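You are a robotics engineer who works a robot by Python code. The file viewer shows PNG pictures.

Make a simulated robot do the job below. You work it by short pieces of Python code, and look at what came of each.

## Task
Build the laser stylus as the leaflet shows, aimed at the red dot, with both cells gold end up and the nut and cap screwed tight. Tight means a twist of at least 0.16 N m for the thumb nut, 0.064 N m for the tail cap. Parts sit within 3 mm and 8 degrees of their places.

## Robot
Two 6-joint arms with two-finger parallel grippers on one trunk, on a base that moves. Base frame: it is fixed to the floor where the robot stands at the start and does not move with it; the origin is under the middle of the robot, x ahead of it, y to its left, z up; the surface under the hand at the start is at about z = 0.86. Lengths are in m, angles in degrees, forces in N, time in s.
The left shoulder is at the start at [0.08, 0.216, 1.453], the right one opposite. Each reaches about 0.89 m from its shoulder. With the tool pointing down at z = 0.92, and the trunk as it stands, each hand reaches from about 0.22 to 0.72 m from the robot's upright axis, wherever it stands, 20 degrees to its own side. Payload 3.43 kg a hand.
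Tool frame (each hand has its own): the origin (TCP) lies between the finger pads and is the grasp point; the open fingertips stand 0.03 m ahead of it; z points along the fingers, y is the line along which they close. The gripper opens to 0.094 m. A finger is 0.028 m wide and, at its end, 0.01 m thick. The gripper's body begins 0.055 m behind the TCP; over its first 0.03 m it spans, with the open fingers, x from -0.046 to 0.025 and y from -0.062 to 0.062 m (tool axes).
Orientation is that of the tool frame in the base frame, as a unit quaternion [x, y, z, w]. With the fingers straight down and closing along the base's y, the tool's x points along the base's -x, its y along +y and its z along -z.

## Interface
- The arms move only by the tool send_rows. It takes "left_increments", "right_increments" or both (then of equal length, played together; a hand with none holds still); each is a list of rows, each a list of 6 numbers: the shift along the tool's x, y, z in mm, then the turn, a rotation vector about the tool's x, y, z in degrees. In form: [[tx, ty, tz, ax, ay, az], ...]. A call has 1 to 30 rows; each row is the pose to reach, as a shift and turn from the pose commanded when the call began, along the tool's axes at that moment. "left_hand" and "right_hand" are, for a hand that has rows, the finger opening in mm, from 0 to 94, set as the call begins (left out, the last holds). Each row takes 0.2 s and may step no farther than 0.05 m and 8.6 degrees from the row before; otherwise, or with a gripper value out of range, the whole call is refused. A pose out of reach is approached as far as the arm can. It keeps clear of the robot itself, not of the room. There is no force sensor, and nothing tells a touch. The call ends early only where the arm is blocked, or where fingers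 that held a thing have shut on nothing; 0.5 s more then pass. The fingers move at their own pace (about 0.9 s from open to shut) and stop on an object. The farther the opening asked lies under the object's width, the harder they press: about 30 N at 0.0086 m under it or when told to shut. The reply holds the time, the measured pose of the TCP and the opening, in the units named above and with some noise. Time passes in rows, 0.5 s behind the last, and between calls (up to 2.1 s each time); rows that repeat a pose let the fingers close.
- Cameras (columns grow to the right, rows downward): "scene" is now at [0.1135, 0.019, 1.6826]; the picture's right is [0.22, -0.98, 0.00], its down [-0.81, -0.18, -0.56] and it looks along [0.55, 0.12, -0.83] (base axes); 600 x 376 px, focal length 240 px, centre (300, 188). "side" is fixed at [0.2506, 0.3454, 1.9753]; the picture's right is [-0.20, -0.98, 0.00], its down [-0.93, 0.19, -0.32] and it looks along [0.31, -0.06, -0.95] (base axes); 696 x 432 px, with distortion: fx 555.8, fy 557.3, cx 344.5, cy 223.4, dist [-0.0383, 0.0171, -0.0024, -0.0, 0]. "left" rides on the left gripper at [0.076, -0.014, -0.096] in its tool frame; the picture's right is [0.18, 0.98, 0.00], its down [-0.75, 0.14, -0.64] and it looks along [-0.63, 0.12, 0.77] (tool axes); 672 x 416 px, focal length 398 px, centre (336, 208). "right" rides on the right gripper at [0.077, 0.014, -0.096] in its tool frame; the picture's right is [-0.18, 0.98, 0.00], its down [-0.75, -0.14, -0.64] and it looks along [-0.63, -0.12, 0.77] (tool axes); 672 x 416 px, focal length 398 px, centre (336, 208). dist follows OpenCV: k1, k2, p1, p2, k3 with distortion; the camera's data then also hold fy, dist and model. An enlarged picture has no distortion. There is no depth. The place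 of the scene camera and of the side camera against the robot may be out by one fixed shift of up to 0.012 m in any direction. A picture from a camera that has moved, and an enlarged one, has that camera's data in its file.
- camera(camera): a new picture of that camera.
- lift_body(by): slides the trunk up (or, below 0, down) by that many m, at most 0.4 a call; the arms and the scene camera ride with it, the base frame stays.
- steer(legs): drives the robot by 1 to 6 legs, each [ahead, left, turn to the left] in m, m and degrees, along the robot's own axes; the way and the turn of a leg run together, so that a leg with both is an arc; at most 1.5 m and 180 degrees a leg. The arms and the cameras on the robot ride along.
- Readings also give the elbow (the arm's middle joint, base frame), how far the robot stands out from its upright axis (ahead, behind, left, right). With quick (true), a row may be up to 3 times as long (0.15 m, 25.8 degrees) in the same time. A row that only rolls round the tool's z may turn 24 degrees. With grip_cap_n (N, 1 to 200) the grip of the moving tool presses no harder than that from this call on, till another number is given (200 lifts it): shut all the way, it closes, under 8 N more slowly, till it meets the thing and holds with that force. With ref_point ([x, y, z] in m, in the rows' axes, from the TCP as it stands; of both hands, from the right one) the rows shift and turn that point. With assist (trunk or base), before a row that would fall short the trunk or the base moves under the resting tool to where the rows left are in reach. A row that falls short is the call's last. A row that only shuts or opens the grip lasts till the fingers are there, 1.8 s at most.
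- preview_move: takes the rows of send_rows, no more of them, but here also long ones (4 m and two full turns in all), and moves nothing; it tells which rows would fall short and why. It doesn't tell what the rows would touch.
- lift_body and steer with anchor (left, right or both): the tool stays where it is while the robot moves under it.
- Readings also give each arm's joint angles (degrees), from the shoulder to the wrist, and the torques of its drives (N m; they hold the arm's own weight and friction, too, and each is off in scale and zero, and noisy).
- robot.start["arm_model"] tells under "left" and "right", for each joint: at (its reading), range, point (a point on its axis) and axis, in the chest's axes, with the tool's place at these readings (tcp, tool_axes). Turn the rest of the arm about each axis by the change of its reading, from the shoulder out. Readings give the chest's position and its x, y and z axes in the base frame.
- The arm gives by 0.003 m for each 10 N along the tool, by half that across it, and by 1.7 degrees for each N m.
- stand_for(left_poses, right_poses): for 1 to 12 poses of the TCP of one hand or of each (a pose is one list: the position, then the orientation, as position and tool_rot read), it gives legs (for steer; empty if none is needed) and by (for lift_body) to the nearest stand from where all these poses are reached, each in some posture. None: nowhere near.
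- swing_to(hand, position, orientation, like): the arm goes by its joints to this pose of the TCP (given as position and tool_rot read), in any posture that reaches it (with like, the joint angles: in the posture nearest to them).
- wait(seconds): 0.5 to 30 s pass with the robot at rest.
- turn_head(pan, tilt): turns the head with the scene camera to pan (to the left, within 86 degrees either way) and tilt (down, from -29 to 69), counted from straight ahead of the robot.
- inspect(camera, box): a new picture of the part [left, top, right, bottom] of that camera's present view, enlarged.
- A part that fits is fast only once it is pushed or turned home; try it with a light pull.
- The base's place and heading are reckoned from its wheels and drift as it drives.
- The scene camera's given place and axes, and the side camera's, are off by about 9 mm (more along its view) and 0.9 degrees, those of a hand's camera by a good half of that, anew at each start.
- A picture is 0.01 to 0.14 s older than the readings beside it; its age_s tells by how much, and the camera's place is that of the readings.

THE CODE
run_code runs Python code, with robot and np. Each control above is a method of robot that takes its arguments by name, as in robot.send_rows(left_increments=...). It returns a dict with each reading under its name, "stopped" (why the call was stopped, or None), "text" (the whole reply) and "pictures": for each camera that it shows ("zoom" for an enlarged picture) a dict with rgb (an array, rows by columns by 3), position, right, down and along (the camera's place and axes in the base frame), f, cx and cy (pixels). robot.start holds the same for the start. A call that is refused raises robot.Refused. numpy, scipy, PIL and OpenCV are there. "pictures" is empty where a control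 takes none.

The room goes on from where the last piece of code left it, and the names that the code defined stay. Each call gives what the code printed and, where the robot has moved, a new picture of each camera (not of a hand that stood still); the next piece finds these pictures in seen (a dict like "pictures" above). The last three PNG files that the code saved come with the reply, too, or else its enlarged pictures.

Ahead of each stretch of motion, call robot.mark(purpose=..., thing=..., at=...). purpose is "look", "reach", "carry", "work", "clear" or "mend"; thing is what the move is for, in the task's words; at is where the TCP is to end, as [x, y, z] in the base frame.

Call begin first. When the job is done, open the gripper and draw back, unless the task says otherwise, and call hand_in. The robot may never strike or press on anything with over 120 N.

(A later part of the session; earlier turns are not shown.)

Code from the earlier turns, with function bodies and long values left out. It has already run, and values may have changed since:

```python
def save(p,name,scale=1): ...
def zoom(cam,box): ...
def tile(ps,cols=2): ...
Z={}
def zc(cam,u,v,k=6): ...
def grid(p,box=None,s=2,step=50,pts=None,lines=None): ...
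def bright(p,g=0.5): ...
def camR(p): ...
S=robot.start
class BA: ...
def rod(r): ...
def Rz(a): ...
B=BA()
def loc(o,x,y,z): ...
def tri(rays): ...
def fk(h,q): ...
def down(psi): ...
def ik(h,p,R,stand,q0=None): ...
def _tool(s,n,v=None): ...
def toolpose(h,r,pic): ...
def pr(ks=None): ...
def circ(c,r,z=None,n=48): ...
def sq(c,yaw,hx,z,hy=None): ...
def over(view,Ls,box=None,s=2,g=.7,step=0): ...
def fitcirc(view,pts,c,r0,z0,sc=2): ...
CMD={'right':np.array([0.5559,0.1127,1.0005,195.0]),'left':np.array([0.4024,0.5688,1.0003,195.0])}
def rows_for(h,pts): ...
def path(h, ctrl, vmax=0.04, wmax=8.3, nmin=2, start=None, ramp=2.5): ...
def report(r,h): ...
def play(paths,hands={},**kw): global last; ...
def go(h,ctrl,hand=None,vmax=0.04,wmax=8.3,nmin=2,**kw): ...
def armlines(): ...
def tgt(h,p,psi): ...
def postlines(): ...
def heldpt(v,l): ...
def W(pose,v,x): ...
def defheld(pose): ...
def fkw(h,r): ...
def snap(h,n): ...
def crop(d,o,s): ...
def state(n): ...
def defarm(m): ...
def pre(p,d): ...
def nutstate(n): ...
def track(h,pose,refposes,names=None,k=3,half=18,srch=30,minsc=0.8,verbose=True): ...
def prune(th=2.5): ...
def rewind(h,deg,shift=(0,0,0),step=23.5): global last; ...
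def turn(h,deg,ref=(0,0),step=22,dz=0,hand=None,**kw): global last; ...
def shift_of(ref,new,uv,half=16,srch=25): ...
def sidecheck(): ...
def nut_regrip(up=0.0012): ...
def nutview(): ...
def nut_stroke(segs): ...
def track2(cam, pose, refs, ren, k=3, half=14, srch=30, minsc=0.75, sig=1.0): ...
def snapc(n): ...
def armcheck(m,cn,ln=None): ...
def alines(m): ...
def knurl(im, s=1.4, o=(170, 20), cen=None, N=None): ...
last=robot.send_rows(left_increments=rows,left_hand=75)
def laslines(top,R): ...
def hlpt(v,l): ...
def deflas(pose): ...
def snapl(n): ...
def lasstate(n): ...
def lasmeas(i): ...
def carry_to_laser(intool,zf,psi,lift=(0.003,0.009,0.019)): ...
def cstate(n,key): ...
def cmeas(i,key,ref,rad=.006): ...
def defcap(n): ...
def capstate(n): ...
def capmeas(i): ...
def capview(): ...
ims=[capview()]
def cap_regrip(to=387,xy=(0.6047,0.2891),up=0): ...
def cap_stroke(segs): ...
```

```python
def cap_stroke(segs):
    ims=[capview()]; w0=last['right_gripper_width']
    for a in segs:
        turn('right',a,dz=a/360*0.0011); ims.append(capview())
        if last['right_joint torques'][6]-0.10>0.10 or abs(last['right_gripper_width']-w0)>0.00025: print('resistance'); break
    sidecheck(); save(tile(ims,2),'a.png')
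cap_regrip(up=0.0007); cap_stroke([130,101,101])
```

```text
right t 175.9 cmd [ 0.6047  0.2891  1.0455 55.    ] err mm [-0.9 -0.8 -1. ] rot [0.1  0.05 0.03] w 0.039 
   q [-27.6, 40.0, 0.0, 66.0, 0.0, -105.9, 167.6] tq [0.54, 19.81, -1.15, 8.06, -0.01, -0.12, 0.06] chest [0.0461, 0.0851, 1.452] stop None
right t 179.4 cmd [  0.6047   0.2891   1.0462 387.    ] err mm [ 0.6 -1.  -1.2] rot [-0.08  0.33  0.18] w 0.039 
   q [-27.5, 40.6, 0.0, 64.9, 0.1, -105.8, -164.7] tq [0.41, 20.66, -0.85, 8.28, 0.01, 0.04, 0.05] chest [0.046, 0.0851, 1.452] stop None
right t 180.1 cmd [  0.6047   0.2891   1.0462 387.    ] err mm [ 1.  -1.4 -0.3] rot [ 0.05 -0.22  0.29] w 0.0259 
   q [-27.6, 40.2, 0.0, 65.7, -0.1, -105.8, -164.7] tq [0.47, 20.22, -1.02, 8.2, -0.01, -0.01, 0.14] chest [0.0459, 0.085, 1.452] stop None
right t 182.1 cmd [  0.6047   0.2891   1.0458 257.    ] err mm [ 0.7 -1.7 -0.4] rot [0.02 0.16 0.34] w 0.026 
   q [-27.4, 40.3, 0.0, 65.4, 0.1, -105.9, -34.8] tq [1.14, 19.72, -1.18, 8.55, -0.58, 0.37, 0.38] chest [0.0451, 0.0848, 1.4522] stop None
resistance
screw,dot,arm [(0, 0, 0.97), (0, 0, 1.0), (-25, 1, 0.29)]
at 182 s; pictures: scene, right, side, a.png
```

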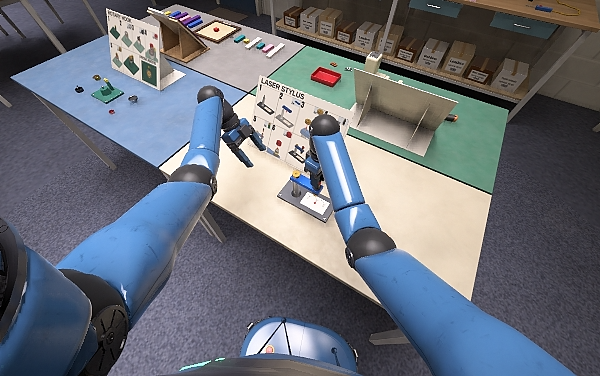

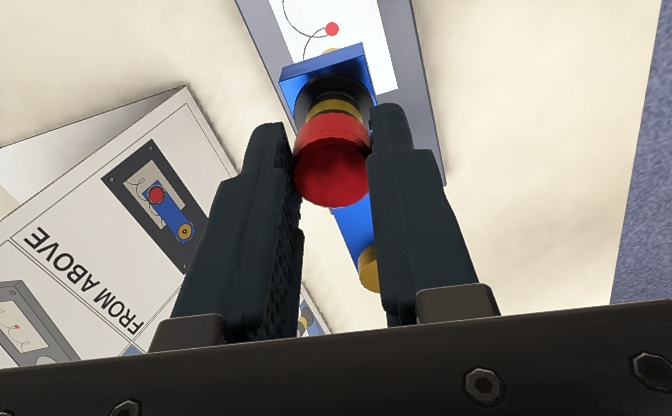

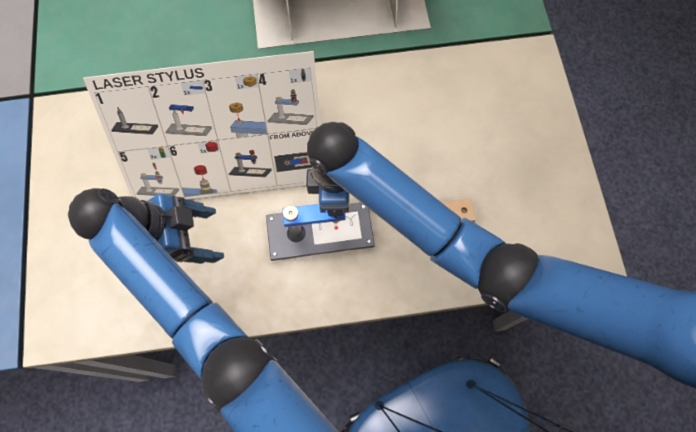

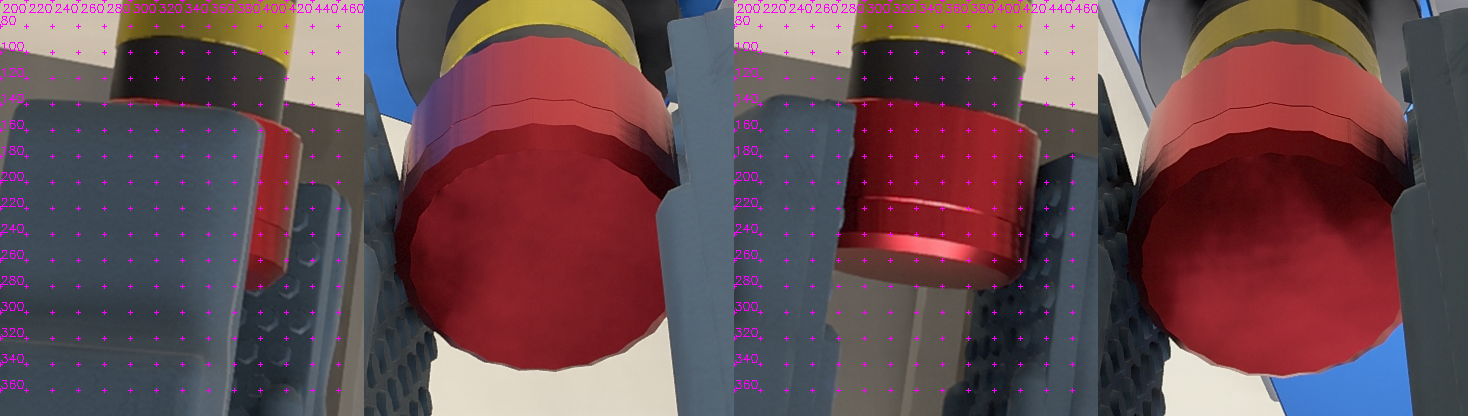

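```python
robot.mark(purpose='clear',thing='tail cap',at=[0.62,0.10,1.03])
play({'right':[CMD['right']]},{'right':48})
c=CMD['right']
P=[c+[0,0,dz,0] for dz in (0.008,0.022)]; P+=path('right',[c+[0,-0.005,0.036,0],[0.615,0.19,1.06,c[3]],[0.62,0.10,1.025,c[3]]],start=P[-1])
tx=robot.preview_move(right_increments=rows_for('right',P))['text']; print(tx); assert 'every row' in tx
play({'right':P},{'right':75})
snap('right','r45'); snapl('l45'); snapc('c45')
Z['l45']=zc('left',325,200,4); Z['c45']=zc('scene',305,188); Z['s45']=zc('side',315,222)
save(grid(bright(Z['l45'],.8)),'a.png'); save(tile([grid(Z['c45'],box=[100,50,500,300],s=3),grid(Z['s45'],box=[130,50,560,250],s=3)],1),'b.png')
save(tile([grid(Z[k],box=[140,110,270,230],s=5,step=20) for k in ['s20','s45']]),'c.png')
```

```text
right t 183.1 cmd [  0.6047   0.2891   1.0458 257.    ] err mm [ 2.3 -0.9 -2. ] rot [ 0.02  0.16 -0.24] w 0.0479 
   q [-27.3, 40.5, 0.0, 65.1, 0.1, -105.7, -34.4] tq [0.17, 19.86, -0.96, 8.69, -0.02, -0.1, 0.06] chest [0.0453, 0.0845, 1.4519] stop None
every row is in reach
right t 185.3 cmd [  0.62    0.1     1.025 257.   ] err mm [ 0.7 -3.3 -0.7] rot [ 0.02  0.16 -0.24] w 0.0748 
   q [-9.4, 23.6, 0.0, 90.2, 0.1, -113.9, -52.4] tq [0.03, 15.44, -1.25, 8.51, -0.09, 0.0, 0.17] chest [0.0451, 0.0846, 1.4519] stop None
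right cam [0.6199 0.0976 1.0238] [76.82 -0.06  0.22] read [0.6207 0.0967 1.0243] [76.76  0.02  0.16]
at 185 s; pictures: scene, right, side, a.png, b.png, c.png
```

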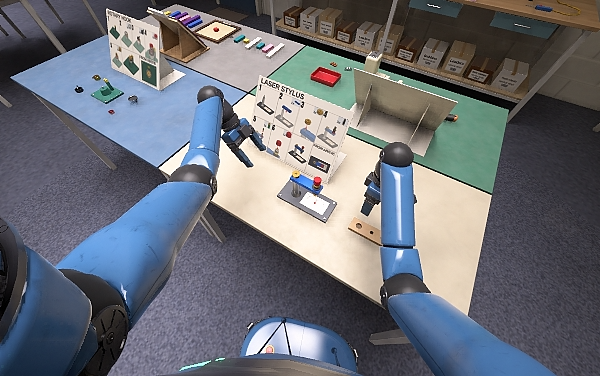

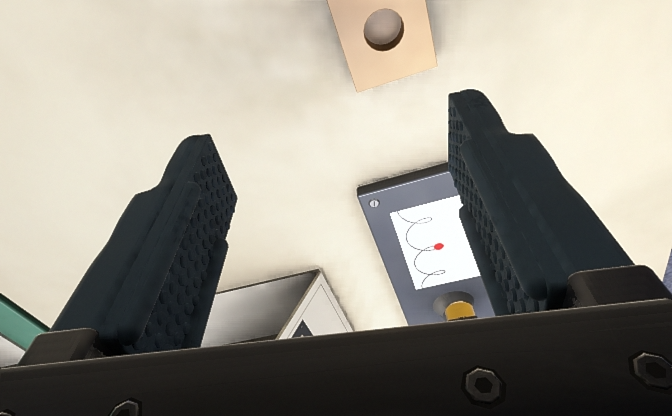

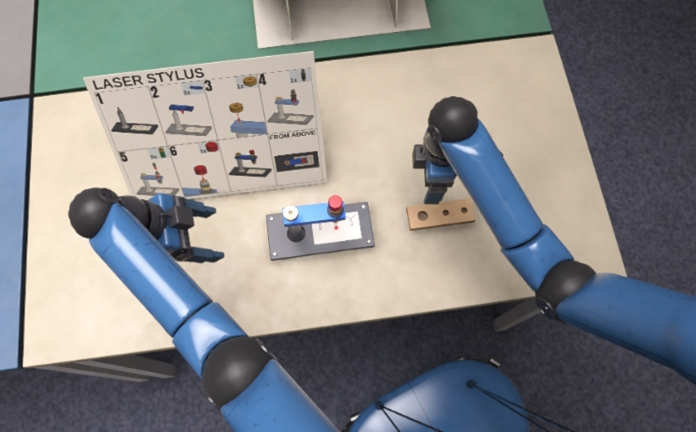

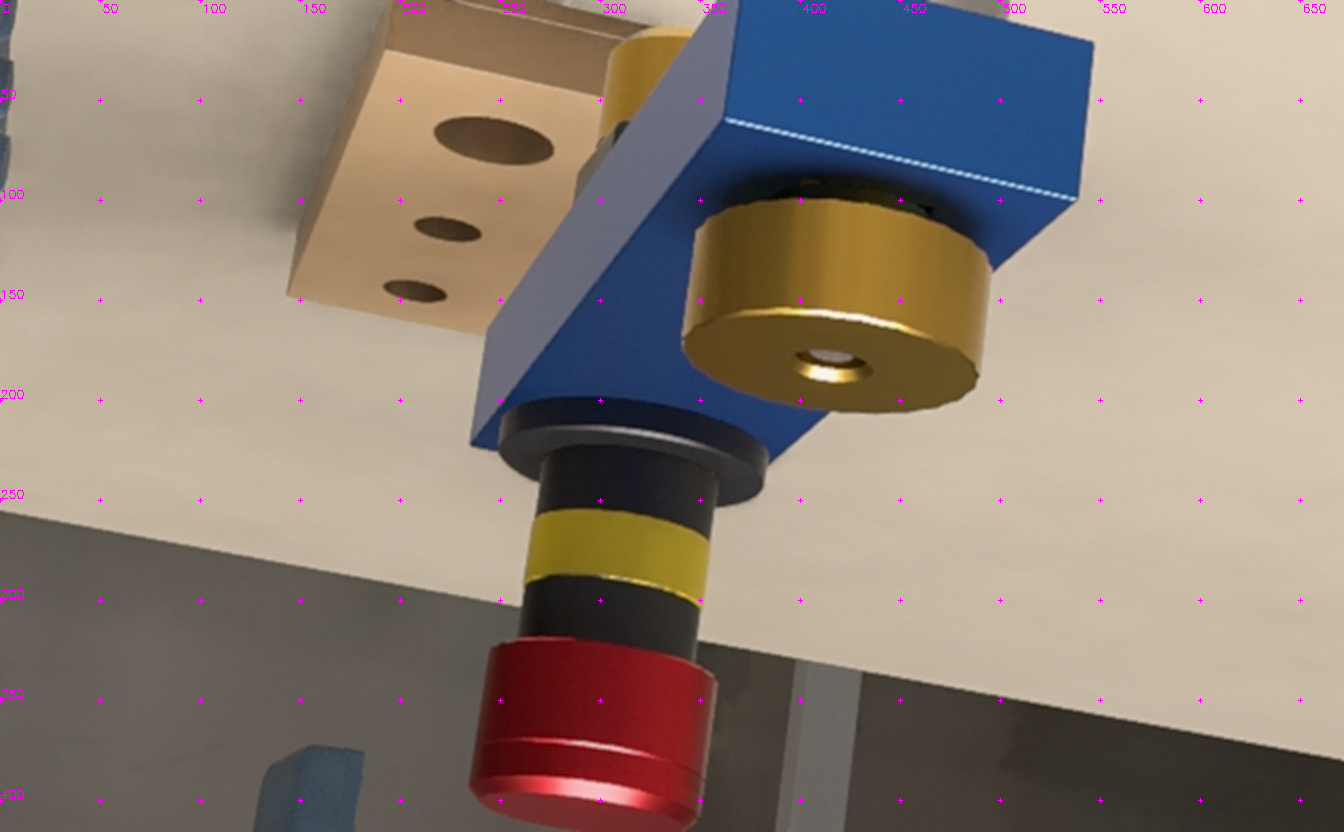

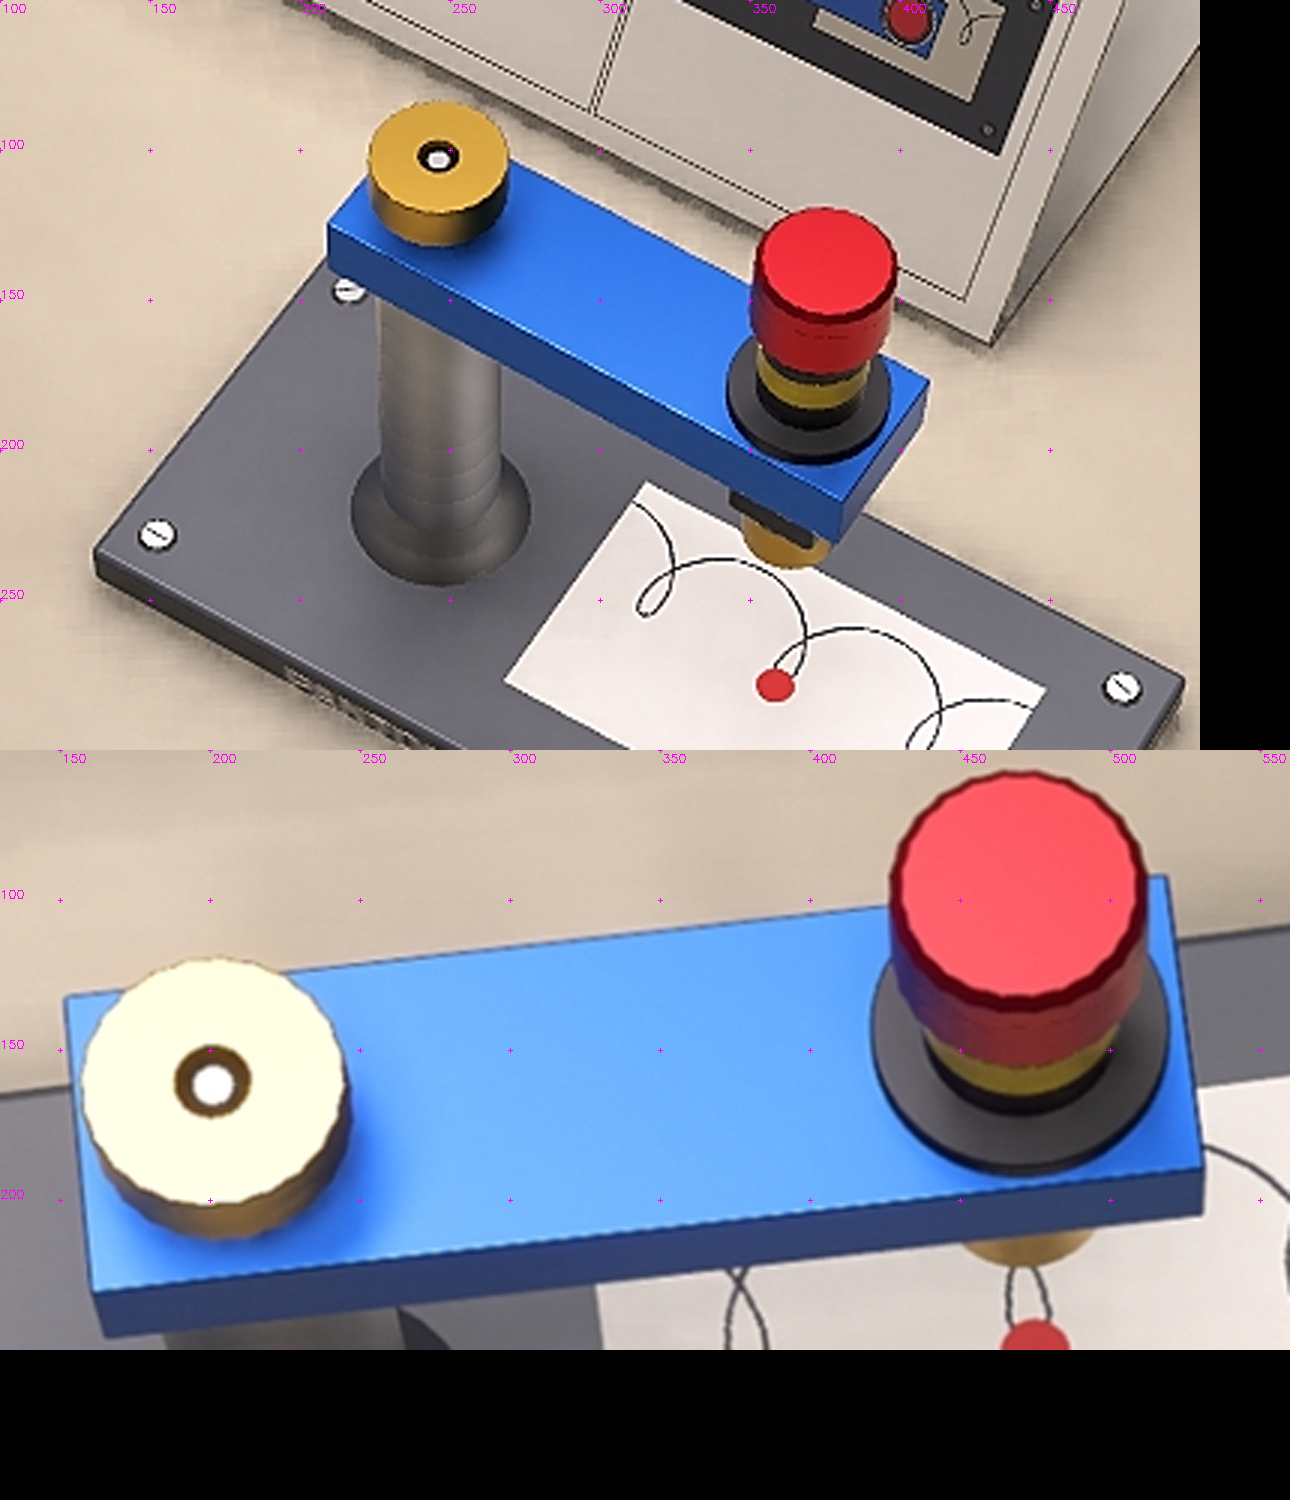

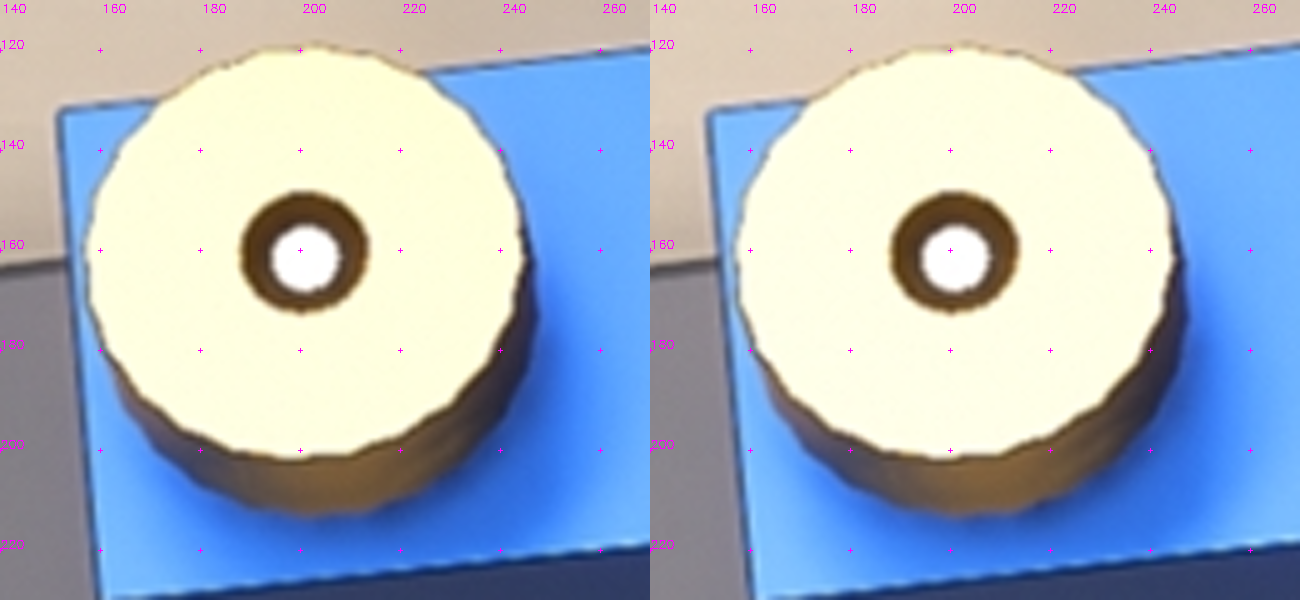

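```python
defarm('m5'); B.par('capf',[0.605,0.288,1.029])
B.add(('side',None,Z['s45']),crop({**pre('m5',dict(atNL=(1168,124),atFL=(1203,417),abFL=(1203,465),atNR=(64,246),atFR=(90,542))),'capf':(1018,135)},(130,50),3),1,.6)
B.add(('scene','c45',Z['c45']),crop(dict(capf=(825,262),m5atNL=(930,380),m5atFL=(840,500),papFL=(646,481),papNL=(504,680),papFR=(1046,688),dot=(775,685),scrNL=(157,533),scrFR=(1122,686),stud=(438,159)),(100,50),3),1,.6)
B.add(('left','l45',Z['l45']),{**pre('m5',dict(atFL=(470,444),atFR=(723,120),atNR=(1078,201),abNR=(1095,42))),'capf':(584,815)},2,1)
track2('left','l45',['l20'],{k:k for k in ['papNL','papNR']},k=4.5,half=10,srch=15)
B.solve(verbose=3)
print('arm rot',np.degrees(B.v['m5'][3:]),'hole-dot mm',(B.X('m5big')-B.X('dot'))*1000,'cap-dot',(B.v['capf']-B.X('dot'))*1000,'cap bottom - laser shoulder',(B.v['capf'][2]-.0168-(B.v['lt2'][2]-.0082))*1000)
z=zc('side',440,213); print('rack shift px',[shift_of(Z['s_rack'],z,uv) for uv in [(172.,310.),(560.,258.)]])
save(tile([S['pictures']['side'],robot.camera(camera='side')['pictures']['side']]),'a.png')
```

```text
left {'papNR': (0.99, [-0.6, 0.1]), 'papNL': (0.99, [-0.7, 0.3])}
cost 207.29279658320974 n 1664 572
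arm rot [ 0.9665 -0.0228 -0.8962] hole-dot mm [ -1.1145   0.0732 112.2722] cap-dot [ -1.029   -0.4532 157.9733] cap bottom - laser shoulder 1.0442323872148496
rack shift px [(0, 0, 1.0), (0, 0, 1.0)]
at 185 s; pictures: a.png
```

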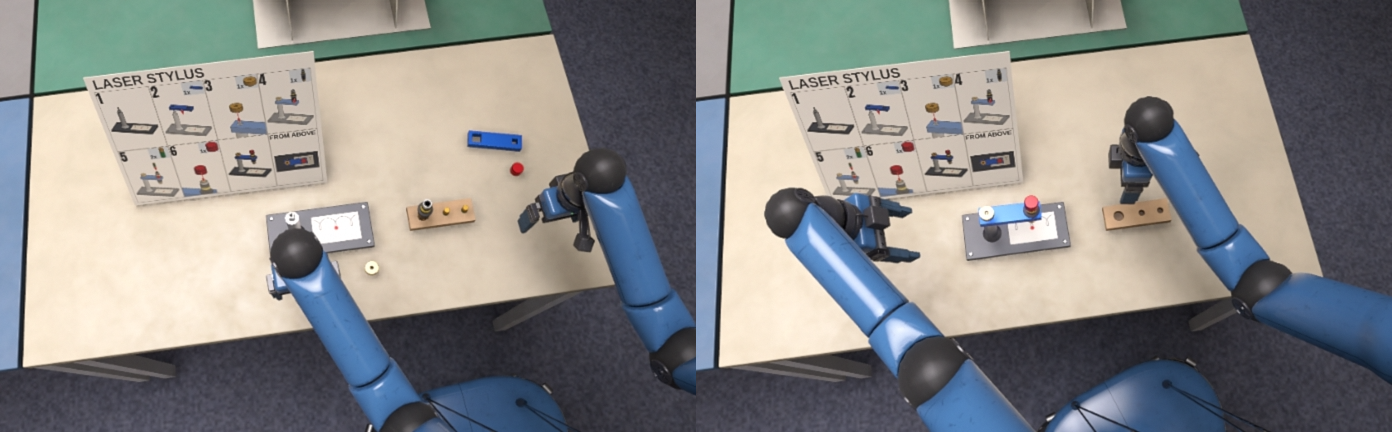

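Request:
hand_in()

```text
Handed in.
```

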